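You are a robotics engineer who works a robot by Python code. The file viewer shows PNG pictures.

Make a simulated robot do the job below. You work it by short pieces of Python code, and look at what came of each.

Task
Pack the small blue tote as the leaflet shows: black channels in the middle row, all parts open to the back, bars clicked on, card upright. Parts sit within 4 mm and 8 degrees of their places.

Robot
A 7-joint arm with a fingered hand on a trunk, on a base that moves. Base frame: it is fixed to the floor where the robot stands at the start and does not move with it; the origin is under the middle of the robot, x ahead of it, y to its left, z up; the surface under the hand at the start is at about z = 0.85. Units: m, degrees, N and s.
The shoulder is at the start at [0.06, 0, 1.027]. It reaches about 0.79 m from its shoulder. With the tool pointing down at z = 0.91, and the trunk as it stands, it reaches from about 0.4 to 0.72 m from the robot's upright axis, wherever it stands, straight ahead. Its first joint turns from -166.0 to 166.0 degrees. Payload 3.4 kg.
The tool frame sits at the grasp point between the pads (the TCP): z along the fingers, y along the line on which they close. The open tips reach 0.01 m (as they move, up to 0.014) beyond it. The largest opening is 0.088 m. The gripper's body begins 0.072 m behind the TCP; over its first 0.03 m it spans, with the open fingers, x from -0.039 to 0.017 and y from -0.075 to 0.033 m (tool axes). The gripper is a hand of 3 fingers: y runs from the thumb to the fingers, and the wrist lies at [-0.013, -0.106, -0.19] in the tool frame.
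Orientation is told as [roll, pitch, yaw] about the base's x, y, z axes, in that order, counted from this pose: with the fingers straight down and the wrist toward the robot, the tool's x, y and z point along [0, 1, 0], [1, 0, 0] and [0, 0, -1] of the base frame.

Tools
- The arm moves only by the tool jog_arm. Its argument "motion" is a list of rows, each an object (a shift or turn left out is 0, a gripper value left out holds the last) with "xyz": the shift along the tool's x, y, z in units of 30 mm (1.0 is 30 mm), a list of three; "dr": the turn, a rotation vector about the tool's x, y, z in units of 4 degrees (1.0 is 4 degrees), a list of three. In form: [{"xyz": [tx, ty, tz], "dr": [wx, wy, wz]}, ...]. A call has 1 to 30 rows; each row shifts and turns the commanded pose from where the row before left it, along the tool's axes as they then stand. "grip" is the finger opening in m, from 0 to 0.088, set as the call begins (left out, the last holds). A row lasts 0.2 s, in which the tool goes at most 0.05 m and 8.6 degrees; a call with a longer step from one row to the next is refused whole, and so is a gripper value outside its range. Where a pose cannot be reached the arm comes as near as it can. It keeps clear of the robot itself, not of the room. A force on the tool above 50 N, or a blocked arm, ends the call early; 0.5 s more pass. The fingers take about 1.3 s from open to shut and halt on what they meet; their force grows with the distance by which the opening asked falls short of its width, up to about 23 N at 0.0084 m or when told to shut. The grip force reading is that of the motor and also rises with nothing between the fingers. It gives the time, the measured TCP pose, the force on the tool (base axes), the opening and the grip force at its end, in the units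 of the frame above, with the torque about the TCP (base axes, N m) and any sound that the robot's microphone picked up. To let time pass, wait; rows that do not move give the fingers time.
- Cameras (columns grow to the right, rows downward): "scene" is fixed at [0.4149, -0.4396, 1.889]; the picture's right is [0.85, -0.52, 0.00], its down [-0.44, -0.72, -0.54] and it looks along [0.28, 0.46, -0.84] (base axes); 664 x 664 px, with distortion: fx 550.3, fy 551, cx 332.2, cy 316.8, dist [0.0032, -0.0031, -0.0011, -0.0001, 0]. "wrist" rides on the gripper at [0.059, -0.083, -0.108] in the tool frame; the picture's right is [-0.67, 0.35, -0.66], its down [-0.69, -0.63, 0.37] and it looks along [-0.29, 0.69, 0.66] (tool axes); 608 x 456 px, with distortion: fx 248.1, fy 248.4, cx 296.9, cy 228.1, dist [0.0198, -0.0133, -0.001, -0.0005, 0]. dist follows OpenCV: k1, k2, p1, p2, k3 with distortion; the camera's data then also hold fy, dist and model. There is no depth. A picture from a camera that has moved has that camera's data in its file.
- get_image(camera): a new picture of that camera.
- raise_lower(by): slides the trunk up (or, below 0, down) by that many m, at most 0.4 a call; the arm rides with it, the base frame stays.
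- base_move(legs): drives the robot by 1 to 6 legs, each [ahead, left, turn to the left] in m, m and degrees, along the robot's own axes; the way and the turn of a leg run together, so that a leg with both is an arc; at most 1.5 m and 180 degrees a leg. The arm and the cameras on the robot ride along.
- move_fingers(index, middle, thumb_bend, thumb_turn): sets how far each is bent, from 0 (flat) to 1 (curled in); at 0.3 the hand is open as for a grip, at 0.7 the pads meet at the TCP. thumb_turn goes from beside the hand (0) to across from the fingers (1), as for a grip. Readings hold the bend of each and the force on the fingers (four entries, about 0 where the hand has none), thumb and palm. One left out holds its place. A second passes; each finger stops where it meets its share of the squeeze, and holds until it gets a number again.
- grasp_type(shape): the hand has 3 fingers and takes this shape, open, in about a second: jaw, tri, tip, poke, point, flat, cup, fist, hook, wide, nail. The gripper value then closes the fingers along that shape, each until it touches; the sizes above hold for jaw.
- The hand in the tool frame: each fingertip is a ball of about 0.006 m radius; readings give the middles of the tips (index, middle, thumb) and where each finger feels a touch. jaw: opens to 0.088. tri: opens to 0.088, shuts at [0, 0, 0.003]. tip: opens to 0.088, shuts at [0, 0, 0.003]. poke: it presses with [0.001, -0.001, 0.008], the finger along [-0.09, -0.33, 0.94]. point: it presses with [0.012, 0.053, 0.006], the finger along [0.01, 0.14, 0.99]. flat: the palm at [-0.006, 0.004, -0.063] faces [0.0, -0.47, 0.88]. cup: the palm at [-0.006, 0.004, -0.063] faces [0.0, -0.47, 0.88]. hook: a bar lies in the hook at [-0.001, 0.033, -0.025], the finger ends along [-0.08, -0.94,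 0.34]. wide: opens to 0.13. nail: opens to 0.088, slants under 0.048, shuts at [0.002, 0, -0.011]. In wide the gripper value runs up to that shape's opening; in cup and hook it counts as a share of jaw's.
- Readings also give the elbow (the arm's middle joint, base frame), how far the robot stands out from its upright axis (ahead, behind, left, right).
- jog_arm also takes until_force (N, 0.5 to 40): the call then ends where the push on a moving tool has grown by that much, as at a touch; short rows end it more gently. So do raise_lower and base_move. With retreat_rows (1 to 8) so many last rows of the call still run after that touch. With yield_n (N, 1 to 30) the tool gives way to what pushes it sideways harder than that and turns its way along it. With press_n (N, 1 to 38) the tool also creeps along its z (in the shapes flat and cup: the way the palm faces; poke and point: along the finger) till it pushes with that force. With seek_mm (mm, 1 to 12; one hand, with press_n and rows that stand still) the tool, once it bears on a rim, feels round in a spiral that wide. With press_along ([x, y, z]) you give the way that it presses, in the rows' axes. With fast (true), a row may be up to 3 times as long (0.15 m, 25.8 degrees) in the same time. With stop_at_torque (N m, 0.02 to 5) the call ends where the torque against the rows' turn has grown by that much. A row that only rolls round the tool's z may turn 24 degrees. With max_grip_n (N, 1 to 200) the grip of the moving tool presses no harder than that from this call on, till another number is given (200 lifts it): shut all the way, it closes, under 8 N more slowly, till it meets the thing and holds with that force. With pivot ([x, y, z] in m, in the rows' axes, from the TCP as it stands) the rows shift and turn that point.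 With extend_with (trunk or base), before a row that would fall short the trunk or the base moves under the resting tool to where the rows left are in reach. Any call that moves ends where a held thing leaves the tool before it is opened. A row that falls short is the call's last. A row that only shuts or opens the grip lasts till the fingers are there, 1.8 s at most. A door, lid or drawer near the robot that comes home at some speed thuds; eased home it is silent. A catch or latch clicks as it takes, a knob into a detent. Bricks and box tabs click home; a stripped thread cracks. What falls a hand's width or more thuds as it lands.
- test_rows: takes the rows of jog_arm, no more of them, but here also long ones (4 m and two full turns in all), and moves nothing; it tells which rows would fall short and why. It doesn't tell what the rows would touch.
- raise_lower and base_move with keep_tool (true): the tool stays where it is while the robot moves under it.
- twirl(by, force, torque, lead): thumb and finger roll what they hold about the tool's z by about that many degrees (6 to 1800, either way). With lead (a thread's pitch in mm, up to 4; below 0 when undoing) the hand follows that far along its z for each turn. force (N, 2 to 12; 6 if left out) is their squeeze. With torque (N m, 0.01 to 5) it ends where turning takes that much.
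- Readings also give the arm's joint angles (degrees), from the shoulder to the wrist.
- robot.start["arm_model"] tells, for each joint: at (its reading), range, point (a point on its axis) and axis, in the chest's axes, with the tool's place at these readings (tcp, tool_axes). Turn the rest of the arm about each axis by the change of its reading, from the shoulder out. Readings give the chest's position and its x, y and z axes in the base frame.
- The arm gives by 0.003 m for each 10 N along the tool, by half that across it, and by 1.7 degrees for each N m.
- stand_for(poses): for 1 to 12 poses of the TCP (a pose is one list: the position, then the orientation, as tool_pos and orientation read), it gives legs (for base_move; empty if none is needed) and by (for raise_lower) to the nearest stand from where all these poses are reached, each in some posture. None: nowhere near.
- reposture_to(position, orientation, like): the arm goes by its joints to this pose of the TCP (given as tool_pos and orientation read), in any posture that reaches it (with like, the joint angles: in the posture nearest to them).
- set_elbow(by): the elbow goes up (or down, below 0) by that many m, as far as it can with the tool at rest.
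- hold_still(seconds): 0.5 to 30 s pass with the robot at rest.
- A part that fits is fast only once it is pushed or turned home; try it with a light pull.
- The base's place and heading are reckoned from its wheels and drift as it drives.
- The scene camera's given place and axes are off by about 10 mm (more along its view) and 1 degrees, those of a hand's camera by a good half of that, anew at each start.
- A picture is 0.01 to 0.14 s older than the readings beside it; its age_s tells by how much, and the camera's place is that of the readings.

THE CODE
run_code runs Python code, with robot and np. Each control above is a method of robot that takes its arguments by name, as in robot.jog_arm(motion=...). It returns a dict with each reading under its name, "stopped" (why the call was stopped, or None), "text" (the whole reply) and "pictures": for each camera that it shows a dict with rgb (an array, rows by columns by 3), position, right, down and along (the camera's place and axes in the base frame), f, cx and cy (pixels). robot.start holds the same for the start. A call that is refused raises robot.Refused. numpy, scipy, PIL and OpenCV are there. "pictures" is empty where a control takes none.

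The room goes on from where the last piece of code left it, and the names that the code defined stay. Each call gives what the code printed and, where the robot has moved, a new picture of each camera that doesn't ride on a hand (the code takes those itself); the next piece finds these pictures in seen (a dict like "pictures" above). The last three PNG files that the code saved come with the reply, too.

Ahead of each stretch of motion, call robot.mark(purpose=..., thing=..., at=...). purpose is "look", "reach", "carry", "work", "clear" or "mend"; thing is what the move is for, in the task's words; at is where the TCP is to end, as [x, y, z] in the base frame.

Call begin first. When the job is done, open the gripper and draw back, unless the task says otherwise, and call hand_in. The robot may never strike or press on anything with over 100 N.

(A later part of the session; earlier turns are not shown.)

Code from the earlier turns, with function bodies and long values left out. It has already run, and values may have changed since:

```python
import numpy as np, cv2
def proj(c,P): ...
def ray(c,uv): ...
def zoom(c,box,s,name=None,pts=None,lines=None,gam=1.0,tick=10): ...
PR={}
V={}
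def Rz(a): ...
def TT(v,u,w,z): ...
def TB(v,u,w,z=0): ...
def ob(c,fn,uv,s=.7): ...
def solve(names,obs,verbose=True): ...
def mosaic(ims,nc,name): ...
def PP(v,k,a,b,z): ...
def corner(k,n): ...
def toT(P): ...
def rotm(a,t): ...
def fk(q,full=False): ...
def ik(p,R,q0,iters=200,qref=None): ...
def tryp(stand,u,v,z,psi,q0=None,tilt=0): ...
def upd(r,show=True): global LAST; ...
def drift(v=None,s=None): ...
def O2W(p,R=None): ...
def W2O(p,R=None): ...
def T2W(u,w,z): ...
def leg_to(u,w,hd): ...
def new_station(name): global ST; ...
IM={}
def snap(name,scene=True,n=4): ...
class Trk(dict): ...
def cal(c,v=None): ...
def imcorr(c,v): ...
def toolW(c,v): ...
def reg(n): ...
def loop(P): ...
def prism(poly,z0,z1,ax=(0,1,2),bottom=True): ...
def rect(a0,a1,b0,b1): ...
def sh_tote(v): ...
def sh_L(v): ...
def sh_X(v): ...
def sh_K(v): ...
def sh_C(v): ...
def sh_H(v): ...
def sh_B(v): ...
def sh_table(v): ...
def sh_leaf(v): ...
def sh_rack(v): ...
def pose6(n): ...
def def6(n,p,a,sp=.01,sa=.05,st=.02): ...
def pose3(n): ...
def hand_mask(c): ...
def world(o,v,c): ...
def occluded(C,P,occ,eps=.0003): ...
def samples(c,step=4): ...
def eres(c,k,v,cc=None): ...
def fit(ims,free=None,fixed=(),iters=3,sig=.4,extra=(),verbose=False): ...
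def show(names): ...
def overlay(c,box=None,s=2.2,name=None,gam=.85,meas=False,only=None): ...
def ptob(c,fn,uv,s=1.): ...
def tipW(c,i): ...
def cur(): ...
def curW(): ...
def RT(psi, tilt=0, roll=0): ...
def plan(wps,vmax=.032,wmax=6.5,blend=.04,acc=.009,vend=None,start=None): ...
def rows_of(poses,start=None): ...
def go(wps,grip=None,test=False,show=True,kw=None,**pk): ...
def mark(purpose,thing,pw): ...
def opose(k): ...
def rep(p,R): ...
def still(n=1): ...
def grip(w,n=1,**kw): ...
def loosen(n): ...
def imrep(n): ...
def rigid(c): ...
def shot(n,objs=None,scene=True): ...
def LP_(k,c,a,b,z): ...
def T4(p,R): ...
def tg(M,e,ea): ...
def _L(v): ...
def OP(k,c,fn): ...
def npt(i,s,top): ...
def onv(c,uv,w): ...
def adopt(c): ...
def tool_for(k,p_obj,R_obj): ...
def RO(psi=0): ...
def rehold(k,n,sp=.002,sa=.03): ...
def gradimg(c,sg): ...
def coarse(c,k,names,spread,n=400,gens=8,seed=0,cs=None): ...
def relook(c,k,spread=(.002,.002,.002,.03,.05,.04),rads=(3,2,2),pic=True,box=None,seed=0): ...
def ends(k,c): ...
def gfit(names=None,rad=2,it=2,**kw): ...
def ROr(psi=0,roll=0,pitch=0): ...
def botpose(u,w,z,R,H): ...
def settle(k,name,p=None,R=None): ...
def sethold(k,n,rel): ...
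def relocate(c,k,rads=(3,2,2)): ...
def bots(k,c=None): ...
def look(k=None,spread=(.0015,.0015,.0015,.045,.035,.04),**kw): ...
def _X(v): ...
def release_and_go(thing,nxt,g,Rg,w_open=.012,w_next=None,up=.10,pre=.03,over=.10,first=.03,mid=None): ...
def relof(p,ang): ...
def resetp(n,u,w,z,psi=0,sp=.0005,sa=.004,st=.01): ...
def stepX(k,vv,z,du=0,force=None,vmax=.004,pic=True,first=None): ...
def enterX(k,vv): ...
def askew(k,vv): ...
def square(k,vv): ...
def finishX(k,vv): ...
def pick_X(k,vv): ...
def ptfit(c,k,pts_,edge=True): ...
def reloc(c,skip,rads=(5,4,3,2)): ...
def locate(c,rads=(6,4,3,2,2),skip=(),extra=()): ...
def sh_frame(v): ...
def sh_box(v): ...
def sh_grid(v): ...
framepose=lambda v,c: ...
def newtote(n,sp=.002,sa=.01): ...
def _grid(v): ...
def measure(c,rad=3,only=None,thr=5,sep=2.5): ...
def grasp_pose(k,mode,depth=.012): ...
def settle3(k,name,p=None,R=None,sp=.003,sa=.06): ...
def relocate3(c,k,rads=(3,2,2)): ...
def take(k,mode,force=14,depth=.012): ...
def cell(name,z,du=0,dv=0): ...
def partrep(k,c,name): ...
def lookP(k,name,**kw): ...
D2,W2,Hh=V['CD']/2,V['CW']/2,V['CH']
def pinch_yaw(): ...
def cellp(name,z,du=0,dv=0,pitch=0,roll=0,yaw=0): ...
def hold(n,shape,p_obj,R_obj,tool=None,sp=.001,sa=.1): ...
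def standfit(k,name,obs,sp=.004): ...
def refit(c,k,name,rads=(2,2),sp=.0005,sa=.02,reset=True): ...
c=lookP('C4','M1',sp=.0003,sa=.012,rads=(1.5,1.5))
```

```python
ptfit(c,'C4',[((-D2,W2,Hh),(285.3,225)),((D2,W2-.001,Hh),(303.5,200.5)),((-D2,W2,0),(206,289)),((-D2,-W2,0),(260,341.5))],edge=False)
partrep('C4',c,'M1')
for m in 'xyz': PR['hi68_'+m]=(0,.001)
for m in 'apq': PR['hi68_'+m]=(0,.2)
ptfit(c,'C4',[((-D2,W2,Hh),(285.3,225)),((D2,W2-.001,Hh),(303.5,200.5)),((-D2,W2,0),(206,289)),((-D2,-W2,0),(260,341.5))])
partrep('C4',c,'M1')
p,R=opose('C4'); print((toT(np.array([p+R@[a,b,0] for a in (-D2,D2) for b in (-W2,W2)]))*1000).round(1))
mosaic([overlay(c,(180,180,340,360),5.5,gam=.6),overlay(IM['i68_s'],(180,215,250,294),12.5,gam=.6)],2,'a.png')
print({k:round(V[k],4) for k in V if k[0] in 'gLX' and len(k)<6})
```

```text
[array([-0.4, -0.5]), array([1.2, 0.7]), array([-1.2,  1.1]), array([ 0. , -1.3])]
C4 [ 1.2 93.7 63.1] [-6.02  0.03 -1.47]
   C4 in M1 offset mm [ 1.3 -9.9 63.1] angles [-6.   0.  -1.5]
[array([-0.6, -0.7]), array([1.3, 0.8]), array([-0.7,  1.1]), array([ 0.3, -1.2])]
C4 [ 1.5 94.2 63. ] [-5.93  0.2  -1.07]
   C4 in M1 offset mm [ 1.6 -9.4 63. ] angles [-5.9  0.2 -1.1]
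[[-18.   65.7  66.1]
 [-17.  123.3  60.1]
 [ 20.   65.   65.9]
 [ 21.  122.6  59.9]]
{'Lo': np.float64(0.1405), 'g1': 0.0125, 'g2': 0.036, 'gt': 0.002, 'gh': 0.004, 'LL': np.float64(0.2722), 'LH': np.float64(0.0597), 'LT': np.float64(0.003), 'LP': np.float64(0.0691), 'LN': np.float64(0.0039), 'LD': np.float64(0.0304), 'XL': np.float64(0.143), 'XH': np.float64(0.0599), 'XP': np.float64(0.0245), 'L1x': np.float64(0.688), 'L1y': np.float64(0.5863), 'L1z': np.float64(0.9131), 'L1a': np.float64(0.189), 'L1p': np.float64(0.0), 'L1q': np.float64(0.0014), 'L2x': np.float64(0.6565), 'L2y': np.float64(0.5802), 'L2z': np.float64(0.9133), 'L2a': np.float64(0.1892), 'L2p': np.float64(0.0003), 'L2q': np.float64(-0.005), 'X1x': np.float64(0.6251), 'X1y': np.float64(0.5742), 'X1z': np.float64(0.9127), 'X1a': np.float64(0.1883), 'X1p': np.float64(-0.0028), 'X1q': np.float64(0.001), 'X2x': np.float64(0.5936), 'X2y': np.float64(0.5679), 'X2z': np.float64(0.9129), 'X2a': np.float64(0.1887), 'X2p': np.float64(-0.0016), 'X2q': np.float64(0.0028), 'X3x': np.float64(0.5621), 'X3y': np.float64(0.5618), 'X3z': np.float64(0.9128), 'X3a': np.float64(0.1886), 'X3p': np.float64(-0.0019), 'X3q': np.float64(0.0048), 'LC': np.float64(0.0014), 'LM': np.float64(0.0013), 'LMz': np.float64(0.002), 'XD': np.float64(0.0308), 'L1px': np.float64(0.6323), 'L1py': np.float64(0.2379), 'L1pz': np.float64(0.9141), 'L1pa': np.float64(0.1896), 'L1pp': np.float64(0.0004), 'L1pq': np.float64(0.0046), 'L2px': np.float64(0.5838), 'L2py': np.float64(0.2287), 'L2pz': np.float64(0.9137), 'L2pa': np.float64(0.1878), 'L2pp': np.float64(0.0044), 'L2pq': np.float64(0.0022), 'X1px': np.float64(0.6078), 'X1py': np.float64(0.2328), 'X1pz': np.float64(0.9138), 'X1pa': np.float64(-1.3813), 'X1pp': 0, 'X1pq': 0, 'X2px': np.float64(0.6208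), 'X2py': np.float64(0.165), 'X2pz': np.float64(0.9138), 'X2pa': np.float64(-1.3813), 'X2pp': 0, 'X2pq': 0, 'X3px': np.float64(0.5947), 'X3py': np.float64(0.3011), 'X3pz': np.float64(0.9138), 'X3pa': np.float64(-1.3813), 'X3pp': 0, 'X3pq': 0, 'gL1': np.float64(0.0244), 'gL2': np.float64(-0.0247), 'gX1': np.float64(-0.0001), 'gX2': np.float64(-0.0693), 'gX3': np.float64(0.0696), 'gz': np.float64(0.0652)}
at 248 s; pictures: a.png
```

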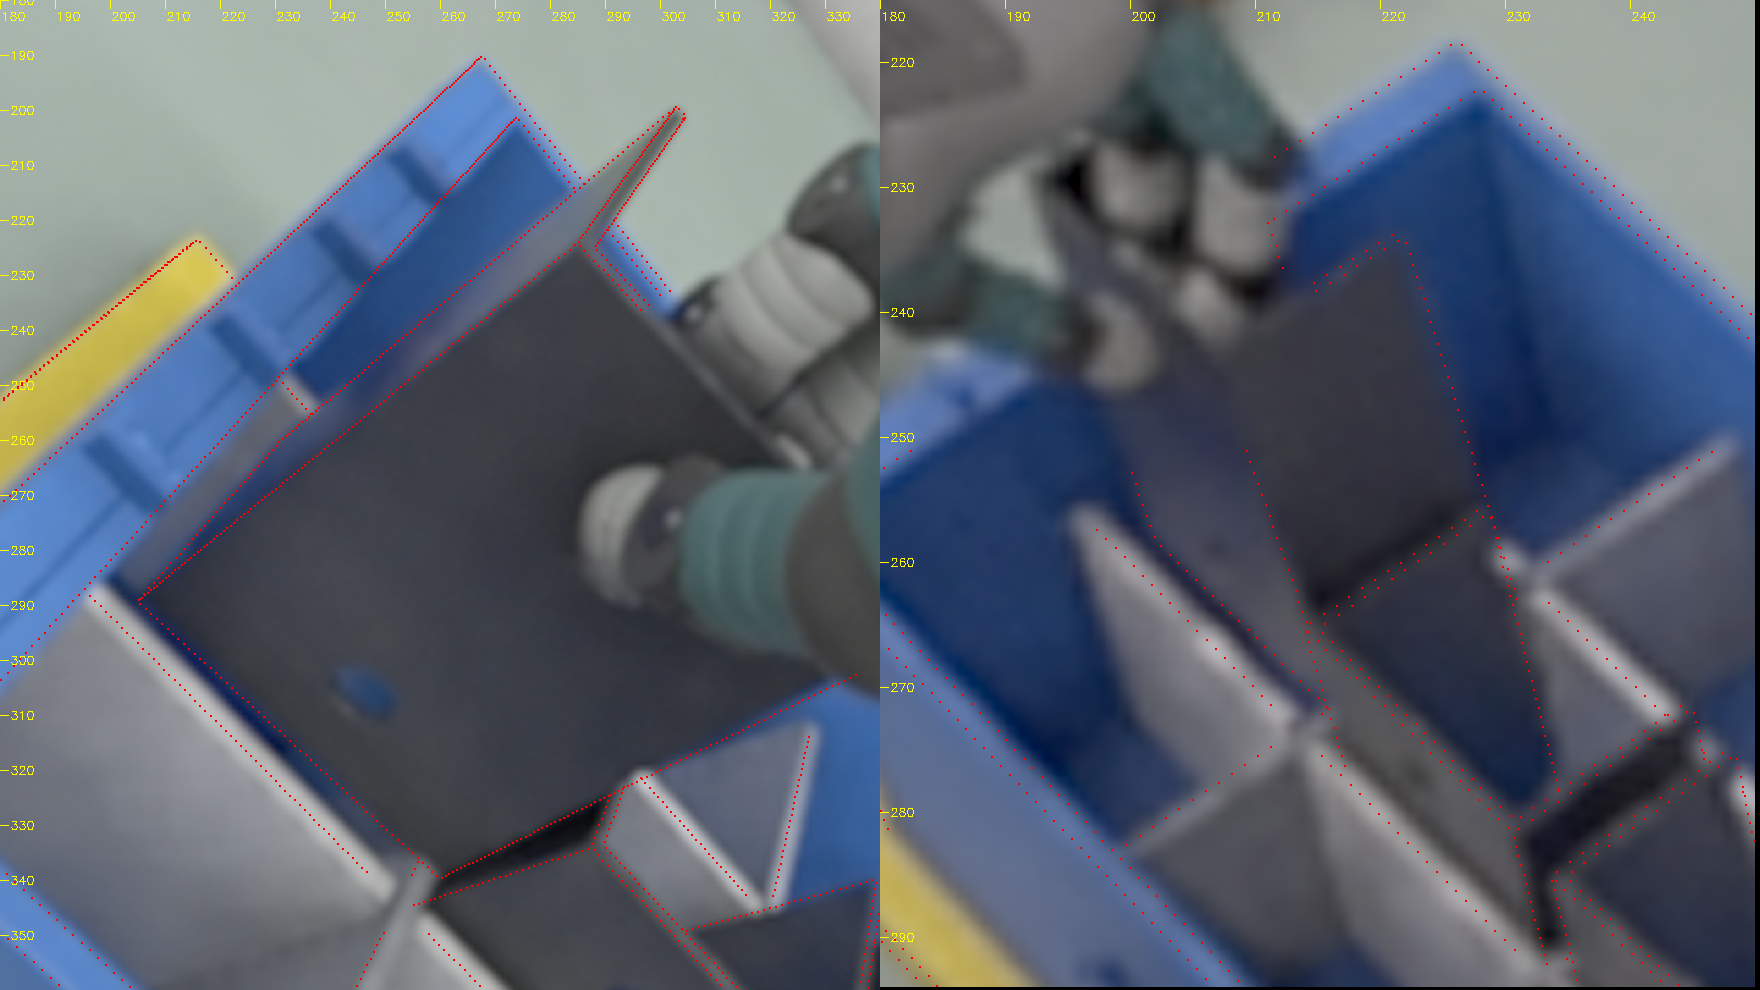

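```python
p,R=curW()
pe,Re=tool_for('C4',*cellp('M1',0.072,0,.0005,1.))
mark('mend','black channel',pe)
go([(p+[0,0,.006],R),(pe,Re)],vmax=.006,wmax=2,blend=.003,acc=.004)
c=lookP('C4','M1',sp=.0003,sa=.02,rads=(2,1.5,1.5))
mosaic([overlay(c,(180,180,340,360),5,gam=.6),zoom(cal(c),(180,180,340,360),5,gam=.6)],2,'b.png')
```

```text
t 249.6 pos [0.5688, 0.3318, 0.9991] ori [3.3, -11.7, 17.6] F [-0.2, -0.3, -1.7] T [-0.02, 0.01, 0.02] w 0.0015 gf 12.0 q [-57.6, 2.8, -1.3, 133.9, -82.4, 32.9, 119.5]  
   {'touch': [[0.0045, 0.0005, 0.0016], [-0.01, -0.0013, 0.0024], [-0.0016, -0.0029, 0.0019]], "joints allow a turn about the tool's z of": [170.0, -30.0]}
   rows 6 err mm [1.1 0.4 1.6] deg [-0.06 -0.14  0.21] T-frame [-15.3 105.9 150.3]
i69 (804, 0.291) i69 dt [-0.78  0.77 -0.26] dr [-0.03  0.16 -0.15]
   C4 [  0.6 105.5  73.3] [0.88 0.76 0.24] in hand [-6.7  1.  77.9] sd [0.1 0.2 0.3]
   good 0.57 [5.9, 4.6, 0.0, 0.0, 10.5, 0.1]
   C4 in M1 offset mm [ 0.7  1.9 73.3] angles [0.9 0.8 0.2]
at 250 s; pictures: scene, a.png, b.png
```

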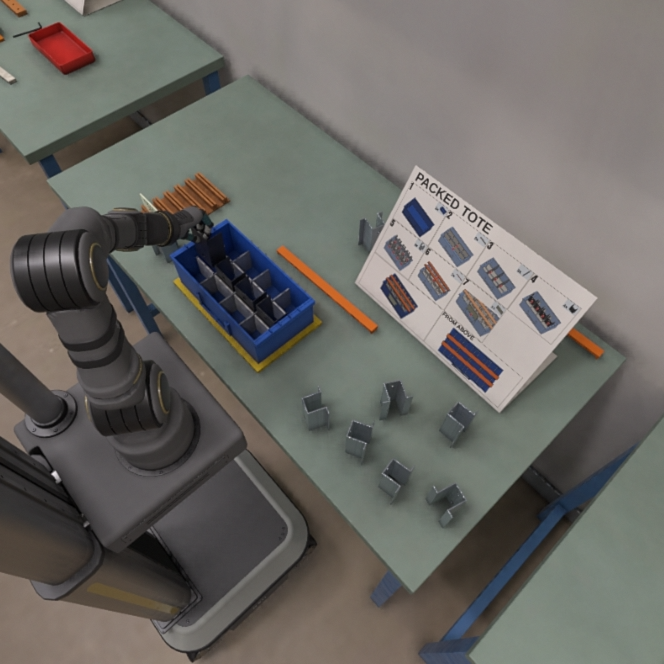

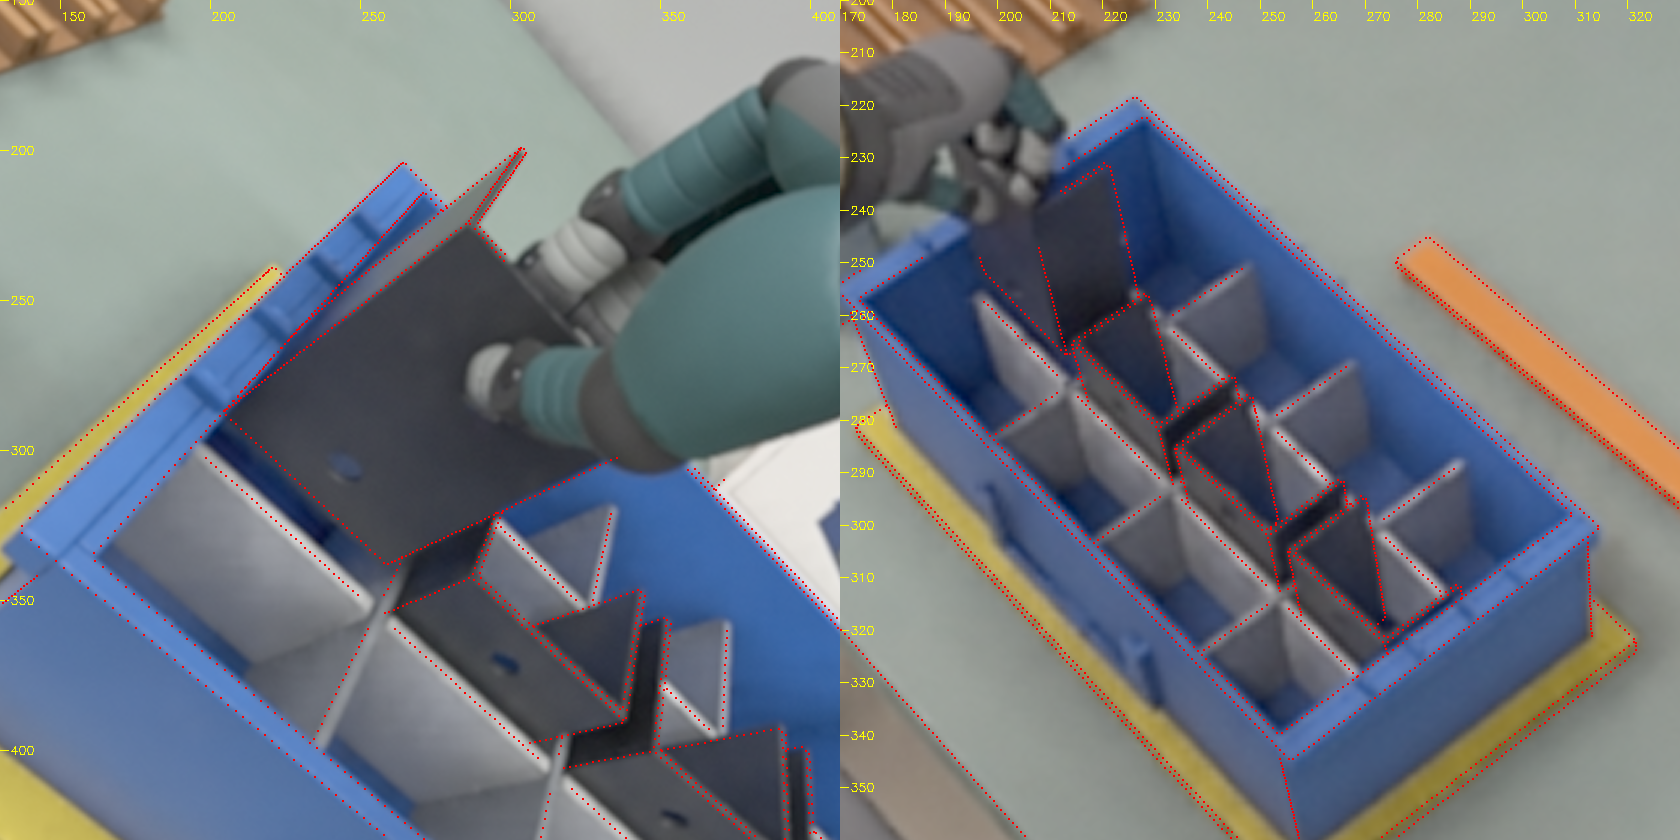

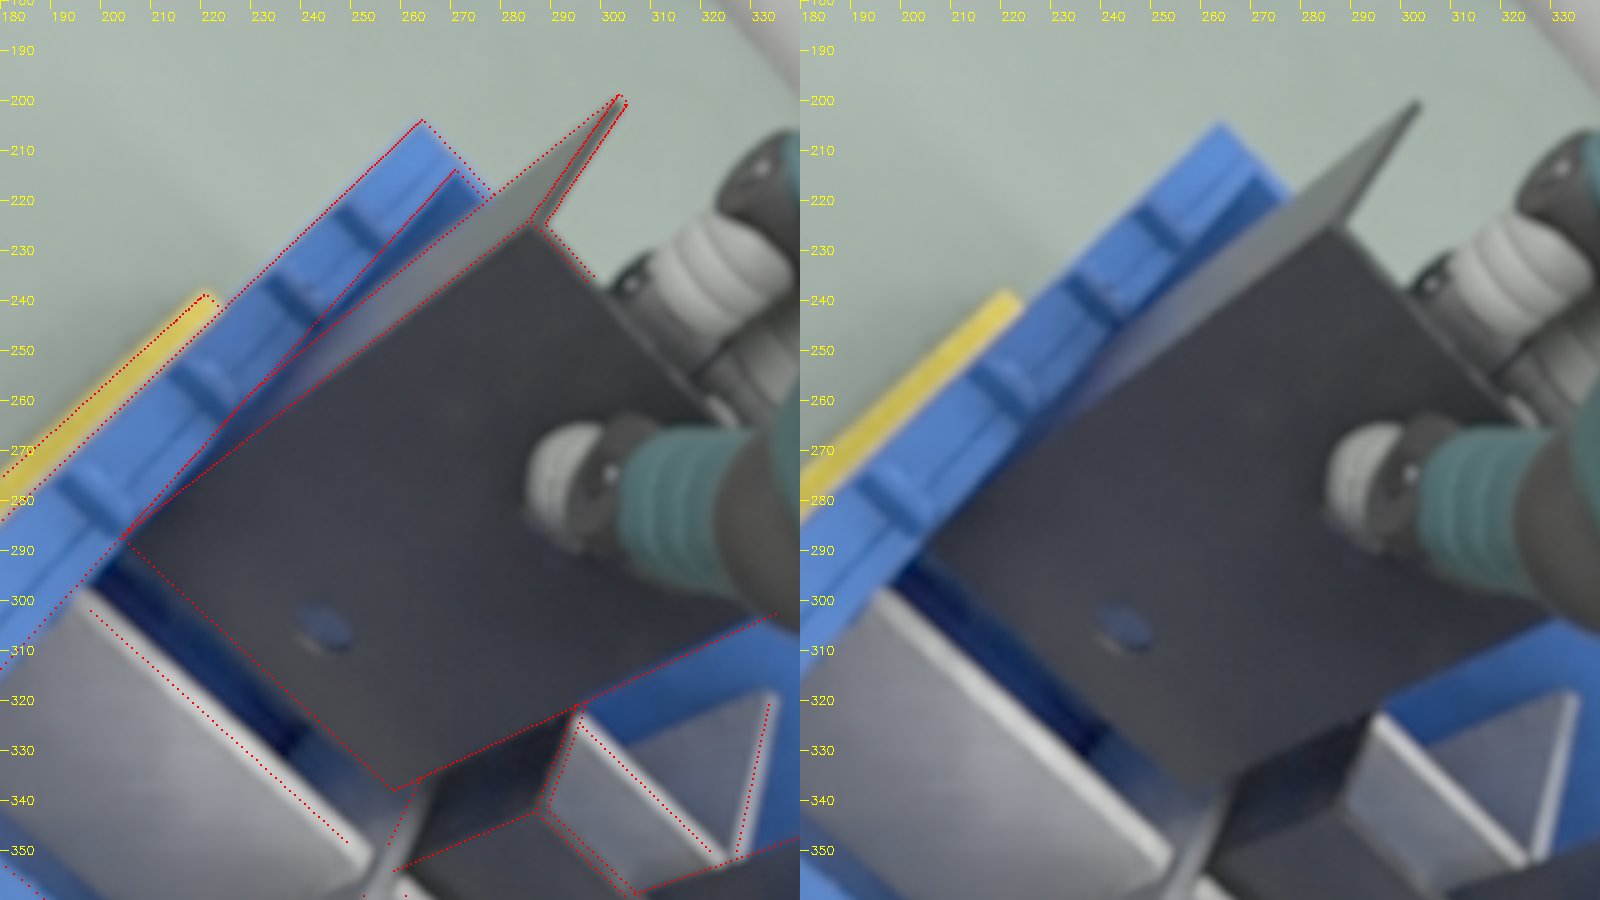

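```python
p,R=curW()
mark('carry','black channel',tool_for('C4',*cell('M1',0.005))[0])
def dT(du=0,dv=0,dz=0): return RO()@np.array([du,dv,dz])
go([(p+dT(-.0005,-.0005,-.018),R),(p+dT(-.0005,-.001,-.056),R)],vmax=.0042,blend=.003,kw=dict(until_force=3))
c=lookP('C4','M1',sp=.0003,sa=.012,rads=(1.5,1.5))
```

```text
t 250.9 pos [0.5679, 0.3313, 0.9898] ori [3.3, -11.7, 17.6] F [0.1, -1.1, -1.5] T [0.0, 0.03, 0.0] w 0.0015 gf 11.7 q [-57.6, 4.2, -1.2, 134.2, -84.9, 32.8, 122.7] STOP stopped in row 4: the force on the tool changed by as much as was asked; the commanded pose now lies on the row's line, as far along as the tool got
   {'touch': [[0.0044, 0.0009, 0.0016], [-0.0097, 0.0001, 0.0018], [-0.0022, -0.0037, 0.0025]], "joints allow a turn about the tool's z of": [170.0, -30.0], 'stopped in row 4': "the force on the tool changed by as much as was asked; the commanded pose now lies on the row's line, as far along as the tool got"}
   rows 14 err mm [ 0.2  0.7 47.2] deg [ 0.08 -0.14  0.16] T-frame [-16.3 105.6 141. ]
i70 (826, 0.285) i70 dt [-0.12  0.84  0.17] dr [-0.07  0.16 -0.11]
   C4 [ -0.1 106.9  65. ] [ 1.84  0.88 -0.06] in hand [-5.7  1.  77.9] sd [0.1 0.2 0.3]
   good 0.53 [6.4, 4.6, 0.1, 0.0, 11.0, 0.0]
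   C4 in M1 offset mm [ 0.   3.3 65. ] angles [ 1.8  0.9 -0.1]
at 251 s; pictures: scene, a.png
```

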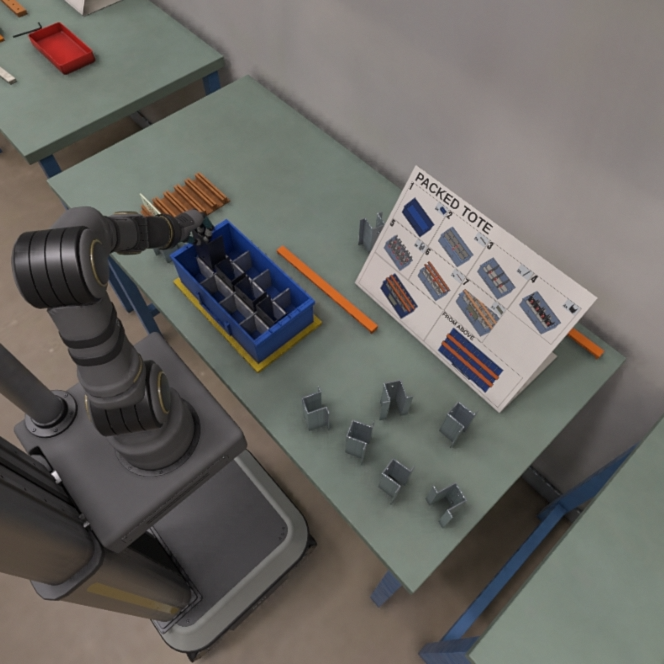

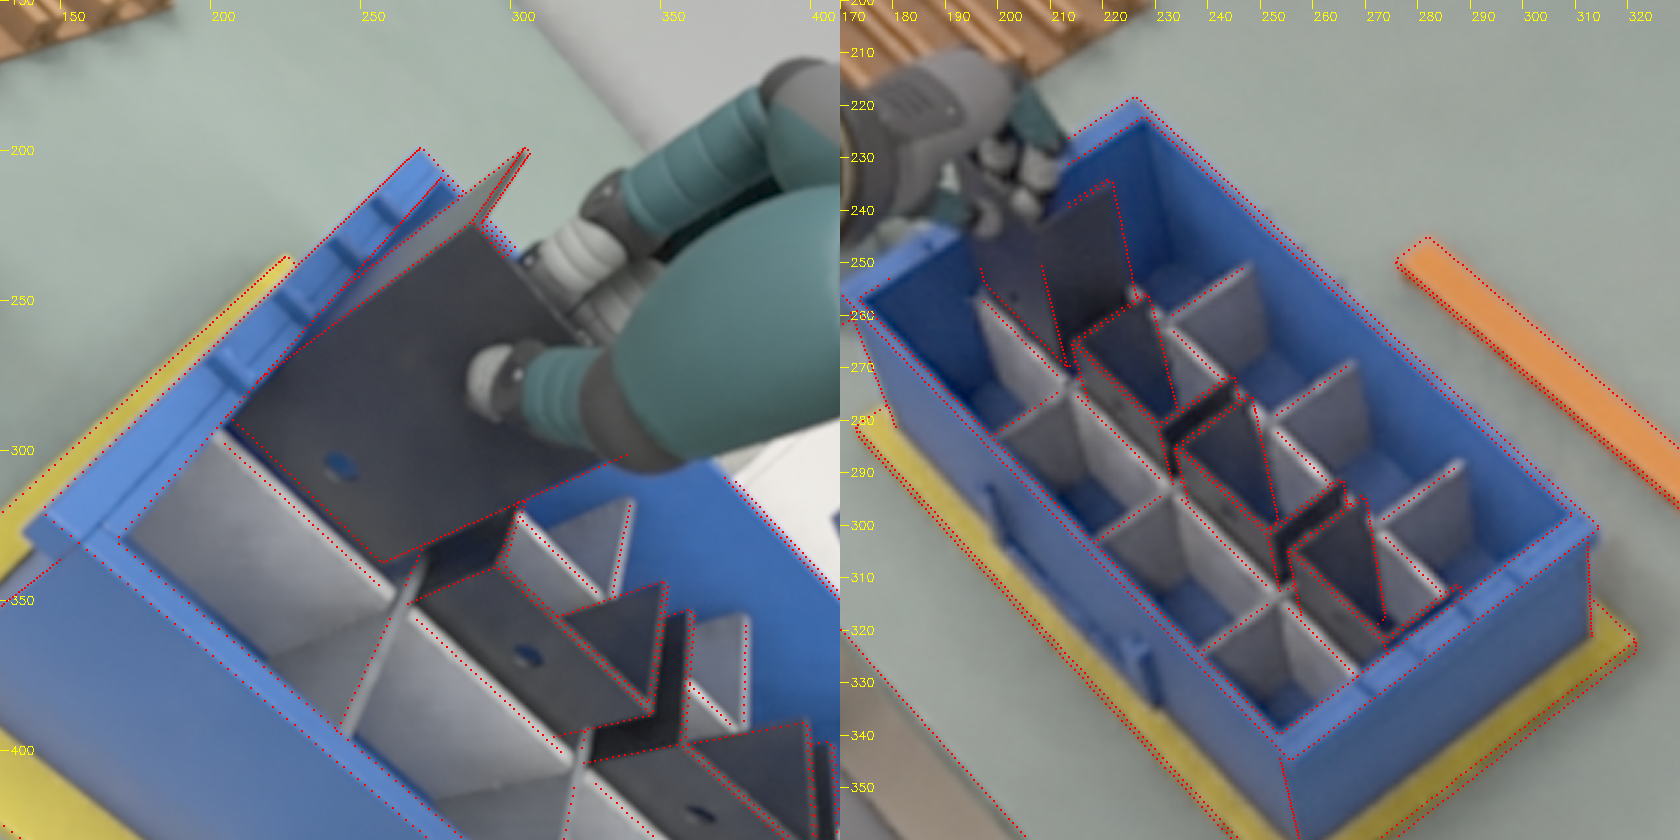

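```python
ims=[]
def best_view(P,excl=()):
    out=[]
    for n,im in IM.items():
        if n.endswith('_s') or 'objs' not in im or im['f']>400: continue
        try: cc=cal(im)
        except Exception: continue
        d=P-cc['position']; 
        if d@cc['along']<.03: continue
        uv=proj(cc,P[None])[0]
        if 15<uv[0]<590 and 15<uv[1]<440 and hand_mask(im)[int(uv[1]),int(uv[0])]==0:
            out.append((round(float(np.linalg.norm(d)),3),n,uv.round(0).tolist(),(toT(cc['position'])[0]*1000).round(0).tolist()))
    return sorted(out)
for P in (T2W(-.0245,.134,.064),T2W(.0245,-.134,.064)):
    for o in best_view(P)[:14]: print(o)
    print()
```

```text
(0.129, 'i48', [317.0, 409.0], [64.0, 165.0, 153.0])
(0.144, 'i47', [288.0, 412.0], [65.0, 164.0, 172.0])
(0.147, 'i45', [257.0, 415.0], [56.0, 172.0, 181.0])
(0.151, 'i46', [269.0, 410.0], [63.0, 167.0, 183.0])
(0.155, 'i44', [265.0, 408.0], [64.0, 164.0, 187.0])
(0.171, 'i23', [92.0, 45.0], [-128.0, 34.0, 156.0])
(0.179, 'i43', [232.0, 411.0], [64.0, 162.0, 218.0])
(0.191, 'i63', [45.0, 46.0], [-126.0, 19.0, 178.0])
(0.192, 'i68', [191.0, 284.0], [-131.0, 159.0, 222.0])
(0.199, 'i70', [199.0, 294.0], [-131.0, 150.0, 231.0])
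(0.2, 'i62', [32.0, 65.0], [-124.0, 15.0, 190.0])
(0.202, 'i22', [80.0, 124.0], [-126.0, 35.0, 207.0])
(0.204, 'i67', [182.0, 291.0], [-127.0, 160.0, 238.0])
(0.205, 'i42', [161.0, 383.0], [14.0, 184.0, 259.0])

(0.142, 'i58', [207.0, 277.0], [74.0, -151.0, 196.0])
(0.16, 'i59', [184.0, 365.0], [77.0, -121.0, 215.0])
(0.17, 'i58r', [191.0, 281.0], [76.0, -149.0, 225.0])
(0.172, 'i57', [192.0, 287.0], [76.0, -154.0, 227.0])
(0.19, 'i40', [308.0, 179.0], [48.0, 29.0, 160.0])
(0.208, 'i39', [283.0, 206.0], [48.0, 27.0, 194.0])
(0.209, 'i56', [166.0, 290.0], [76.0, -147.0, 266.0])
(0.222, 'i14', [425.0, 359.0], [-70.0, 44.0, 157.0])
(0.226, 'i35', [261.0, 213.0], [70.0, 24.0, 220.0])
(0.231, 'i38', [266.0, 226.0], [50.0, 29.0, 225.0])
(0.242, 'i32', [340.0, 134.0], [76.0, 85.0, 152.0])
(0.243, 'i63', [374.0, 321.0], [-126.0, 19.0, 178.0])
(0.245, 'i23', [426.0, 316.0], [-128.0, 34.0, 156.0])
(0.245, 'i62', [362.0, 325.0], [-124.0, 15.0, 190.0])
at 251 s; pictures: none, as the robot has not moved
```

```python
def rect(im,origin,ax,ay,nx,ny,res=.0002,gam=.6,tick=.01,o=(0,0)):
    """rectified view of a plane in the T frame: origin (u,v,z), unit axes ax (right), ay (down)"""
    cc=cal(im); i,j=np.meshgrid(np.arange(nx),np.arange(ny)); Q=np.array(origin)+i[...,None]*res*np.array(ax)+j[...,None]*res*np.array(ay)
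    O=T2W(0,0,0); Pw=Q.reshape(-1,3)@RO().T+O; uv=proj(cc,Pw).reshape(ny,nx,2).astype(np.float32)
    out=cv2.remap(im.get('flt',im['rgb']).astype(np.float32),uv[...,0],uv[...,1],cv2.INTER_CUBIC); out=(255*(np.clip(out,0,255)/255)**gam).astype(np.uint8)
    a0=np.dot(origin,np.abs(ax)); sa=np.sum(ax); b0=np.dot(origin,np.abs(ay)); sb=np.sum(ay)
    for t in np.arange(-1,1,tick):
        x=(t-a0)*sa/res; y=(t-b0)*sb/res
        if 0<=x<nx: cv2.line(out,(int(x),0),(int(x),10),(255,255,0),1); cv2.putText(out,'%d'%round(t*1000),(int(x)+1,22),0,.4,(255,255,0),1)
        if 0<=y<ny: cv2.line(out,(0,int(y)),(10,int(y)),(255,255,0),1); cv2.putText(out,'%d'%round(t*1000),(12,int(y)+4),0,.4,(255,255,0),1)
    return out
mosaic([rect(IM['i59'],(.045,-.15,.065),(-1,0,0),(0,1,0),900,350,.0001),rect(IM['i40'],(.045,-.15,.065),(-1,0,0),(0,1,0),900,350,.0001),
        rect(IM['i23'],(-.045,.15,.065),(1,0,0),(0,-1,0),900,350,.0001),rect(IM['i22'],(-.045,.15,.065),(1,0,0),(0,-1,0),900,350,.0001),
        rect(IM['i14'],(.045,-.1368,.105),(-1,0,0),(0,0,-1),900,600,.0001),rect(IM['i40'],(.045,-.1368,.105),(-1,0,0),(0,0,-1),900,600,.0001)],2,'a.png')
```

```text
at 251 s; pictures: a.png
```

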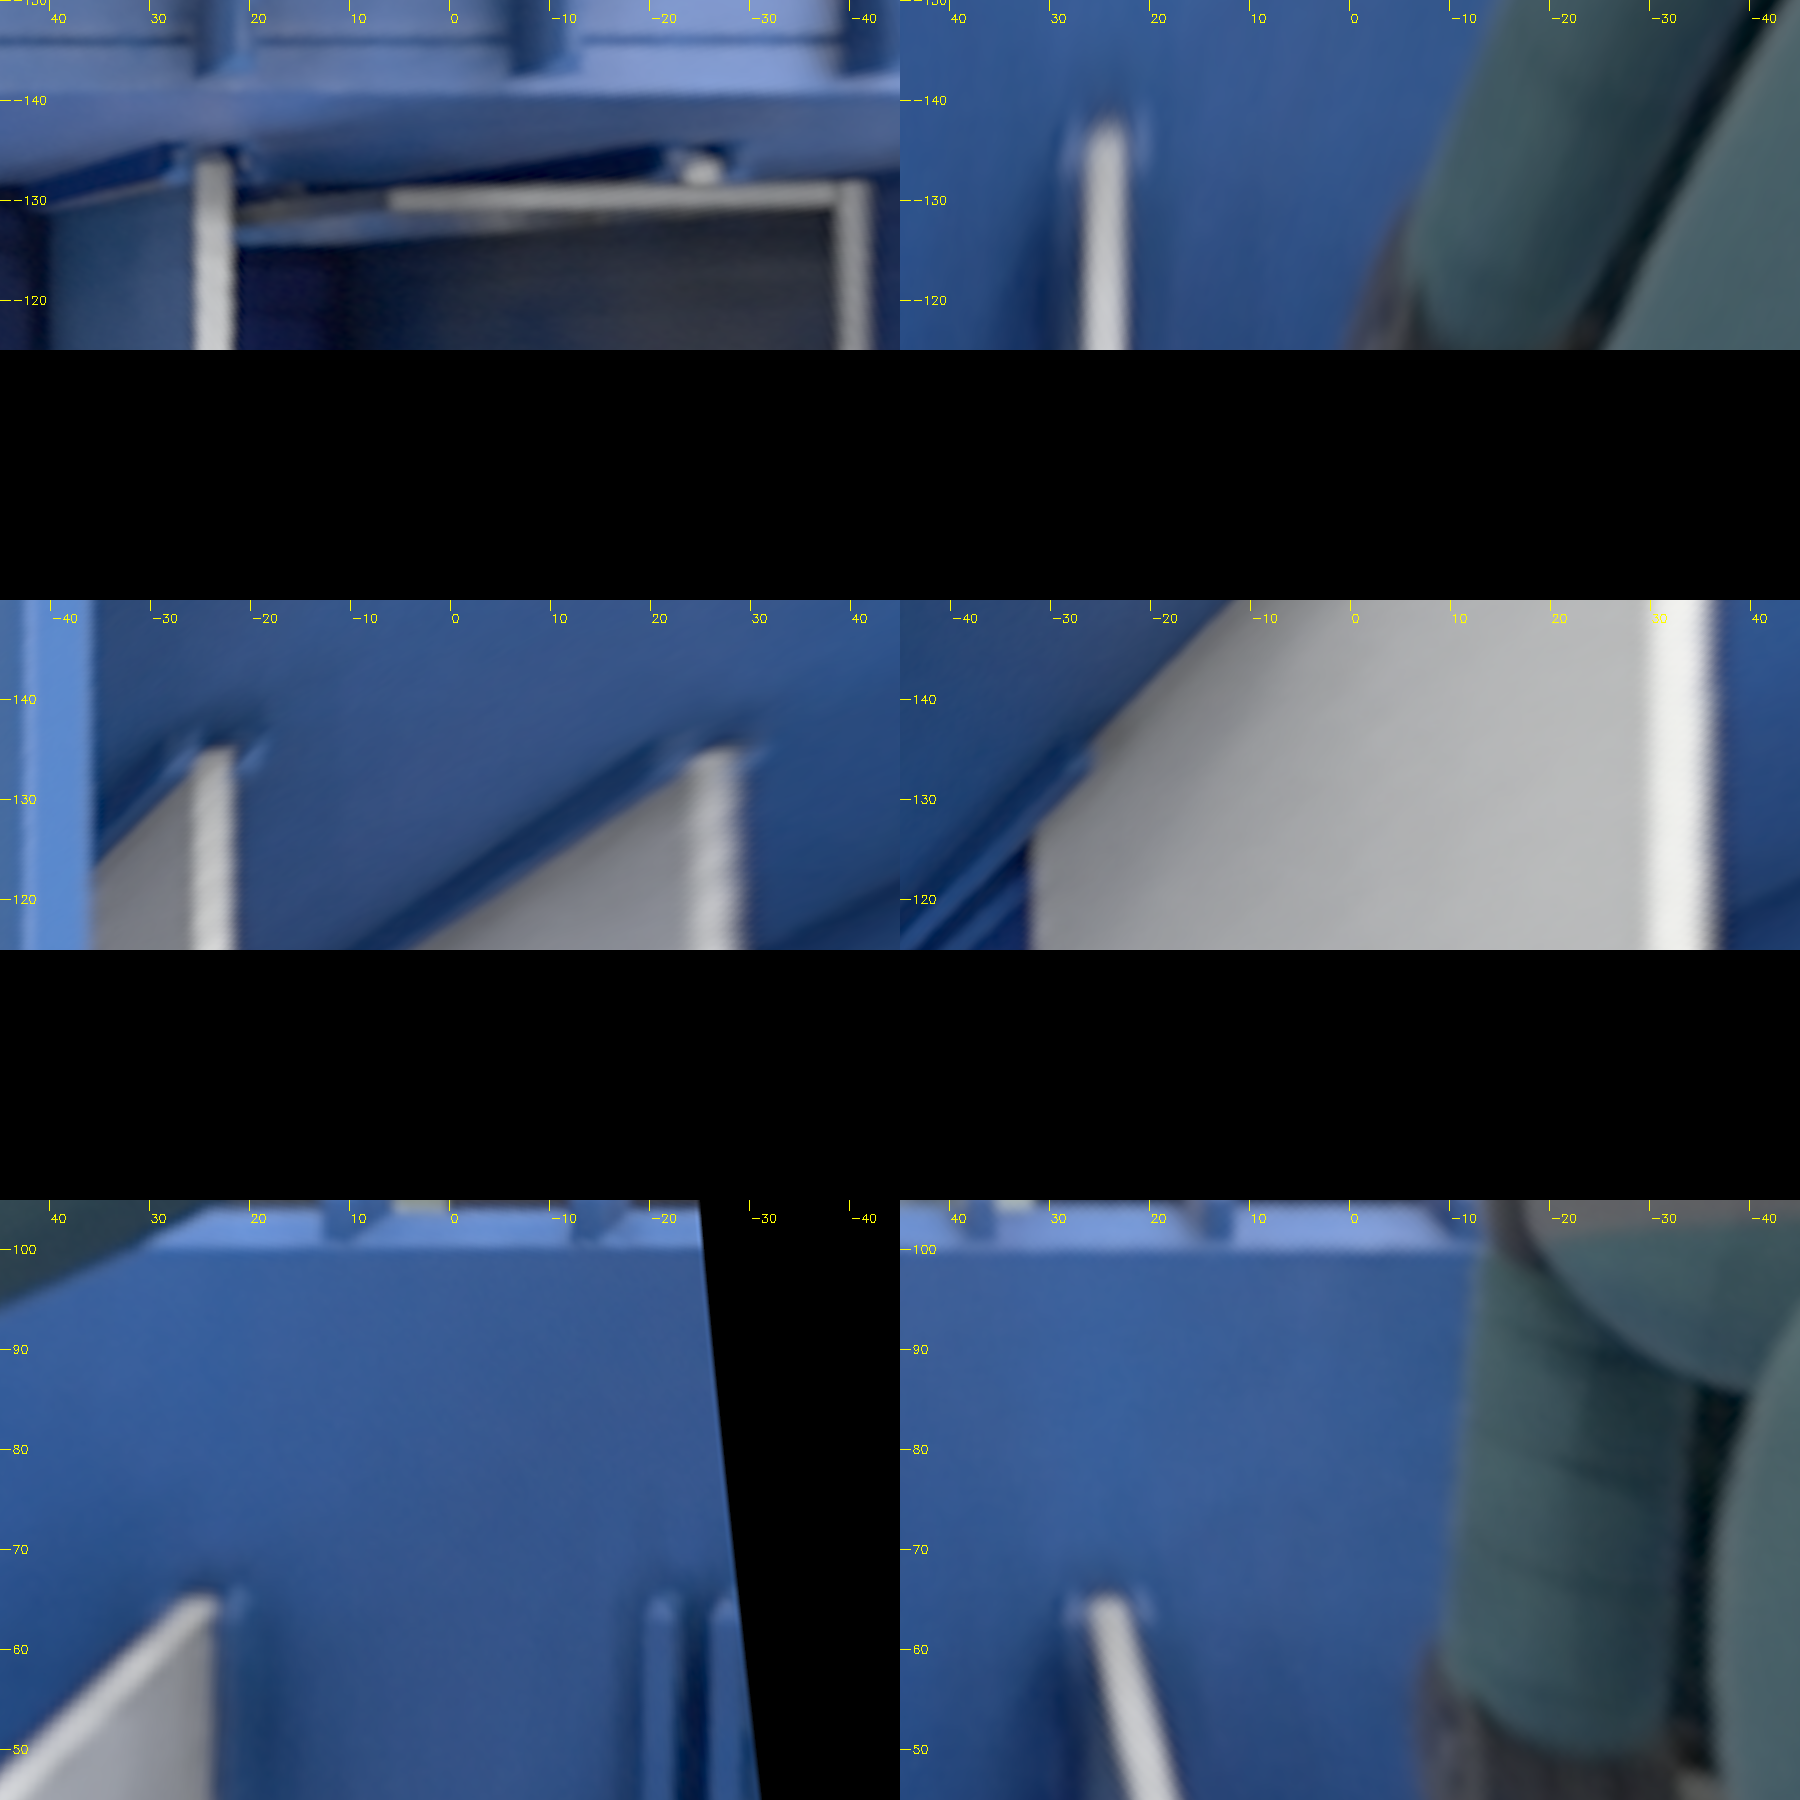

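```python
p,R=curW()
pe,Re=tool_for('C4',*cellp('M1',0.0685,0,-.001,.8,roll=.8))
mark('mend','black channel',pe)
go([(p+[0,0,.003],R),(pe,Re)],vmax=.004,wmax=2,blend=.002,acc=.004)
c=lookP('C4','M1',sp=.0003,sa=.015,rads=(2,1.5,1.5))
mosaic([overlay(c,(180,180,340,360),5,gam=.6),zoom(cal(c),(180,180,340,360),5,gam=.6)],2,'a.png')
```

```text
t 251.9 pos [0.5679, 0.3301, 0.9928] ori [2.2, -11.5, 17.9] F [0.1, -0.3, -1.7] T [0.01, -0.03, 0.01] w 0.0015 gf 12.2 q [-57.6, 3.6, -1.0, 134.0, -82.9, 33.5, 119.8]  
   {'touch': [[0.0044, -0.0002, 0.0022], [-0.0084, -0.0003, 0.0018], [-0.002, -0.0025, 0.0016]], "joints allow a turn about the tool's z of": [170.0, -30.0]}
   rows 3 err mm [ 0.1  1.1 -0.8] deg [ 0.   -0.05  0.14] T-frame [-16.5 104.5 144. ]
Traceback (most recent call last):
  File "code13", line 137, in measure
    sm=samples(c); img=c['flt']; c['M']={k:m for k,m in c.get('M',{}).items() if only is not None and k not in only}
  File "code13", line 120, in samples
    cc=cal(c); objs=c['objs']; Wd={k:world(o,V,c) for k,o in objs.items()}; occ=[w[1] for w in Wd.values()]
                                     ~~~~~^^^^^^^
  File "code13", line 108, in world
    shp,pose=o; E,B=shp(v); p,R=pose(v,c); return E@R.T+p,(p,R,B)
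                    ~~~^^^
  File "code74", line 7, in sh_box
    E=[loop([(a,b,H) for a,b in rect(-W,W,-L-lip,L+lip)]),loop([(a,b,H) for a,b in rect(-W+t,W-t,-L+t,L-t)])]
                                ~~~~^^^^^^^^^^^^^^^^^^^
TypeError: rect() missing 2 required positional arguments: 'nx' and 'ny'
at 252 s; pictures: scene
```

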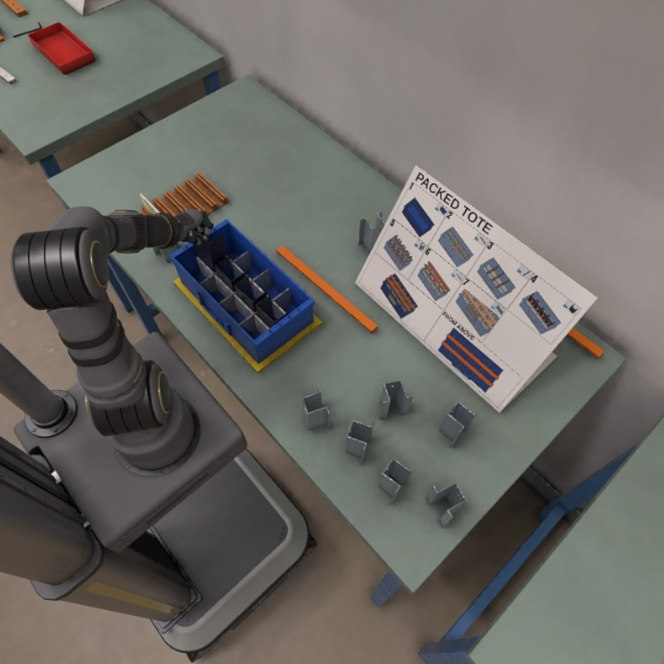

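```python
rectify=rect
import linecache
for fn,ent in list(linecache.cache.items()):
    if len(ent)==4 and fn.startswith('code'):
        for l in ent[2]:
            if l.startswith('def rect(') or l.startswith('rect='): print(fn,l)
def rect(x0,x1,y0,y1): return [(x0,y0),(x1,y0),(x1,y1),(x0,y1)]
c=lookP('C4','M1',sp=.0003,sa=.015,rads=(2,1.5,1.5))
mosaic([overlay(c,(180,180,340,360),5,gam=.6),zoom(cal(c),(180,180,340,360),5,gam=.6)],2,'a.png')
```

```text
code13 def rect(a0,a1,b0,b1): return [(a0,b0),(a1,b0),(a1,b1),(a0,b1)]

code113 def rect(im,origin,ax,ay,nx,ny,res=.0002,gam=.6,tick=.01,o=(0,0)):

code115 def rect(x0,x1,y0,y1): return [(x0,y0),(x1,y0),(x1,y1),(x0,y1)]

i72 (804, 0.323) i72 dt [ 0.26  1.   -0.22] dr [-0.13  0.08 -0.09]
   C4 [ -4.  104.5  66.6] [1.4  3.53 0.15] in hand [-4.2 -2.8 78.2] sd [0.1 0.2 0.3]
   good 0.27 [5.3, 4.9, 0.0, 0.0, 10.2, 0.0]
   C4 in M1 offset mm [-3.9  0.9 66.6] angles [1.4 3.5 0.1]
at 252 s; pictures: a.png
```

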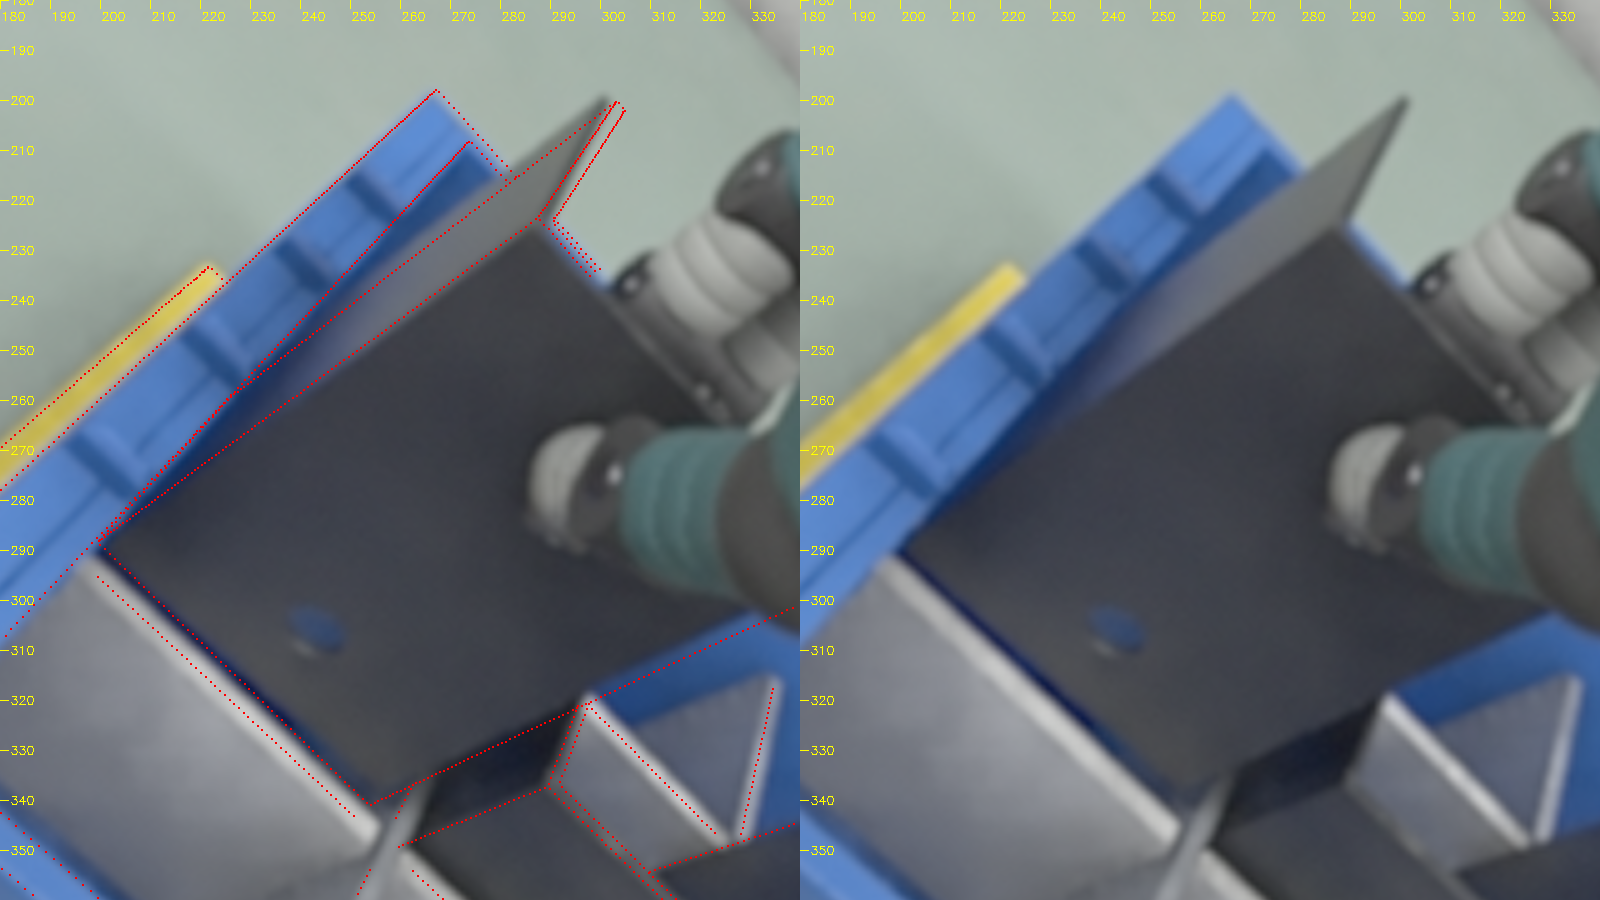

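```python
def on_part(im,k,uv,axis=0,val=None):
    cc=cal(im); p,R=im['objs'][k][1](V,im); d=R.T@ray(cc,np.array([uv],float))[0]; o=R.T@(cc['position']-p); t=(val-o[axis])/d[axis]; return o+t*d
print(on_part(IM['i69'],'C4',(244.8,305.5),0,-D2+.0005),on_part(IM['i67'],'C4',(240.3,302.8),0,-D2+.0005))
def lineob(c,k,a,b,uv,s=.7):
    def f(v):
        p,R=c['objs'][k][1](v,c); q=proj(cal(c,v),np.array([p+R@np.array(a),p+R@np.array(b)])); t=q[1]-q[0]; t/=np.linalg.norm(t); e=np.array(uv)-q[0]
        return np.array([(e[0]*t[1]-e[1]*t[0])/s])
    return f
def heldfit(c,k,name,pts_,lines=(),sp=.0007,sa=.2):
    n=c['nm']
    for m in 'xyz': PR['h'+n+'_'+m]=(0,sp)
    for m in 'apq': PR['h'+n+'_'+m]=(0,sa)
    ex=[ptob(c,OP(k,c,(lambda q:lambda v:q)(q)),uv,.7) for q,uv in pts_]+[lineob(c,k,a,b,uv) for a,b,uv in lines]
    fit([],free=lambda m:m.startswith('h'+n+'_'),extra=ex,iters=6); print([f(V).round(1) for f in ex]); partrep(k,c,name)
    p,R=c['objs'][k][1](V,c); print((toT(np.array([p+R@[a,b,0] for a in (-D2,D2) for b in (-W2,W2)]))*1000).round(1))
heldfit(c,'C4','M1',[((-D2,W2,Hh),(286.5,224.5)),((D2,W2-.001,Hh),(301,199.7)),((-D2,W2,0),(201.5,290)),((-D2,-W2,0),(256.5,337.5)),((-D2+.0005,0,.0225),(243.3,305.5))],
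        [((-D2,-W2,0),(-D2,-W2,Hh),(297,319)),((-D2,-W2,0),(-D2,-W2,Hh),(331,302))])
mosaic([overlay(c,(180,180,340,360),5,gam=.6),overlay(IM[c['nm']+'_s'],(180,215,250,294),11.4,gam=.6)],2,'a.png')
```

```text
[-0.0185 -0.      0.016 ] [-0.0185 -0.0007  0.018 ]
[array([-0.5,  0.4]), array([ 0.6, -0.6]), array([-2. ,  0.2]), array([0.4, 1.1]), array([ 7.1, -3. ]), array([-0.1]), array([0.6])]
   C4 in M1 offset mm [-2.4  0.8 66.6] angles [0.7 2.9 3.7]
[[-19.6  74.3  67.1]
 [-23.2 132.1  67.9]
 [ 18.3  76.7  65.2]
 [ 14.6 134.5  66. ]]
at 252 s; pictures: a.png
```

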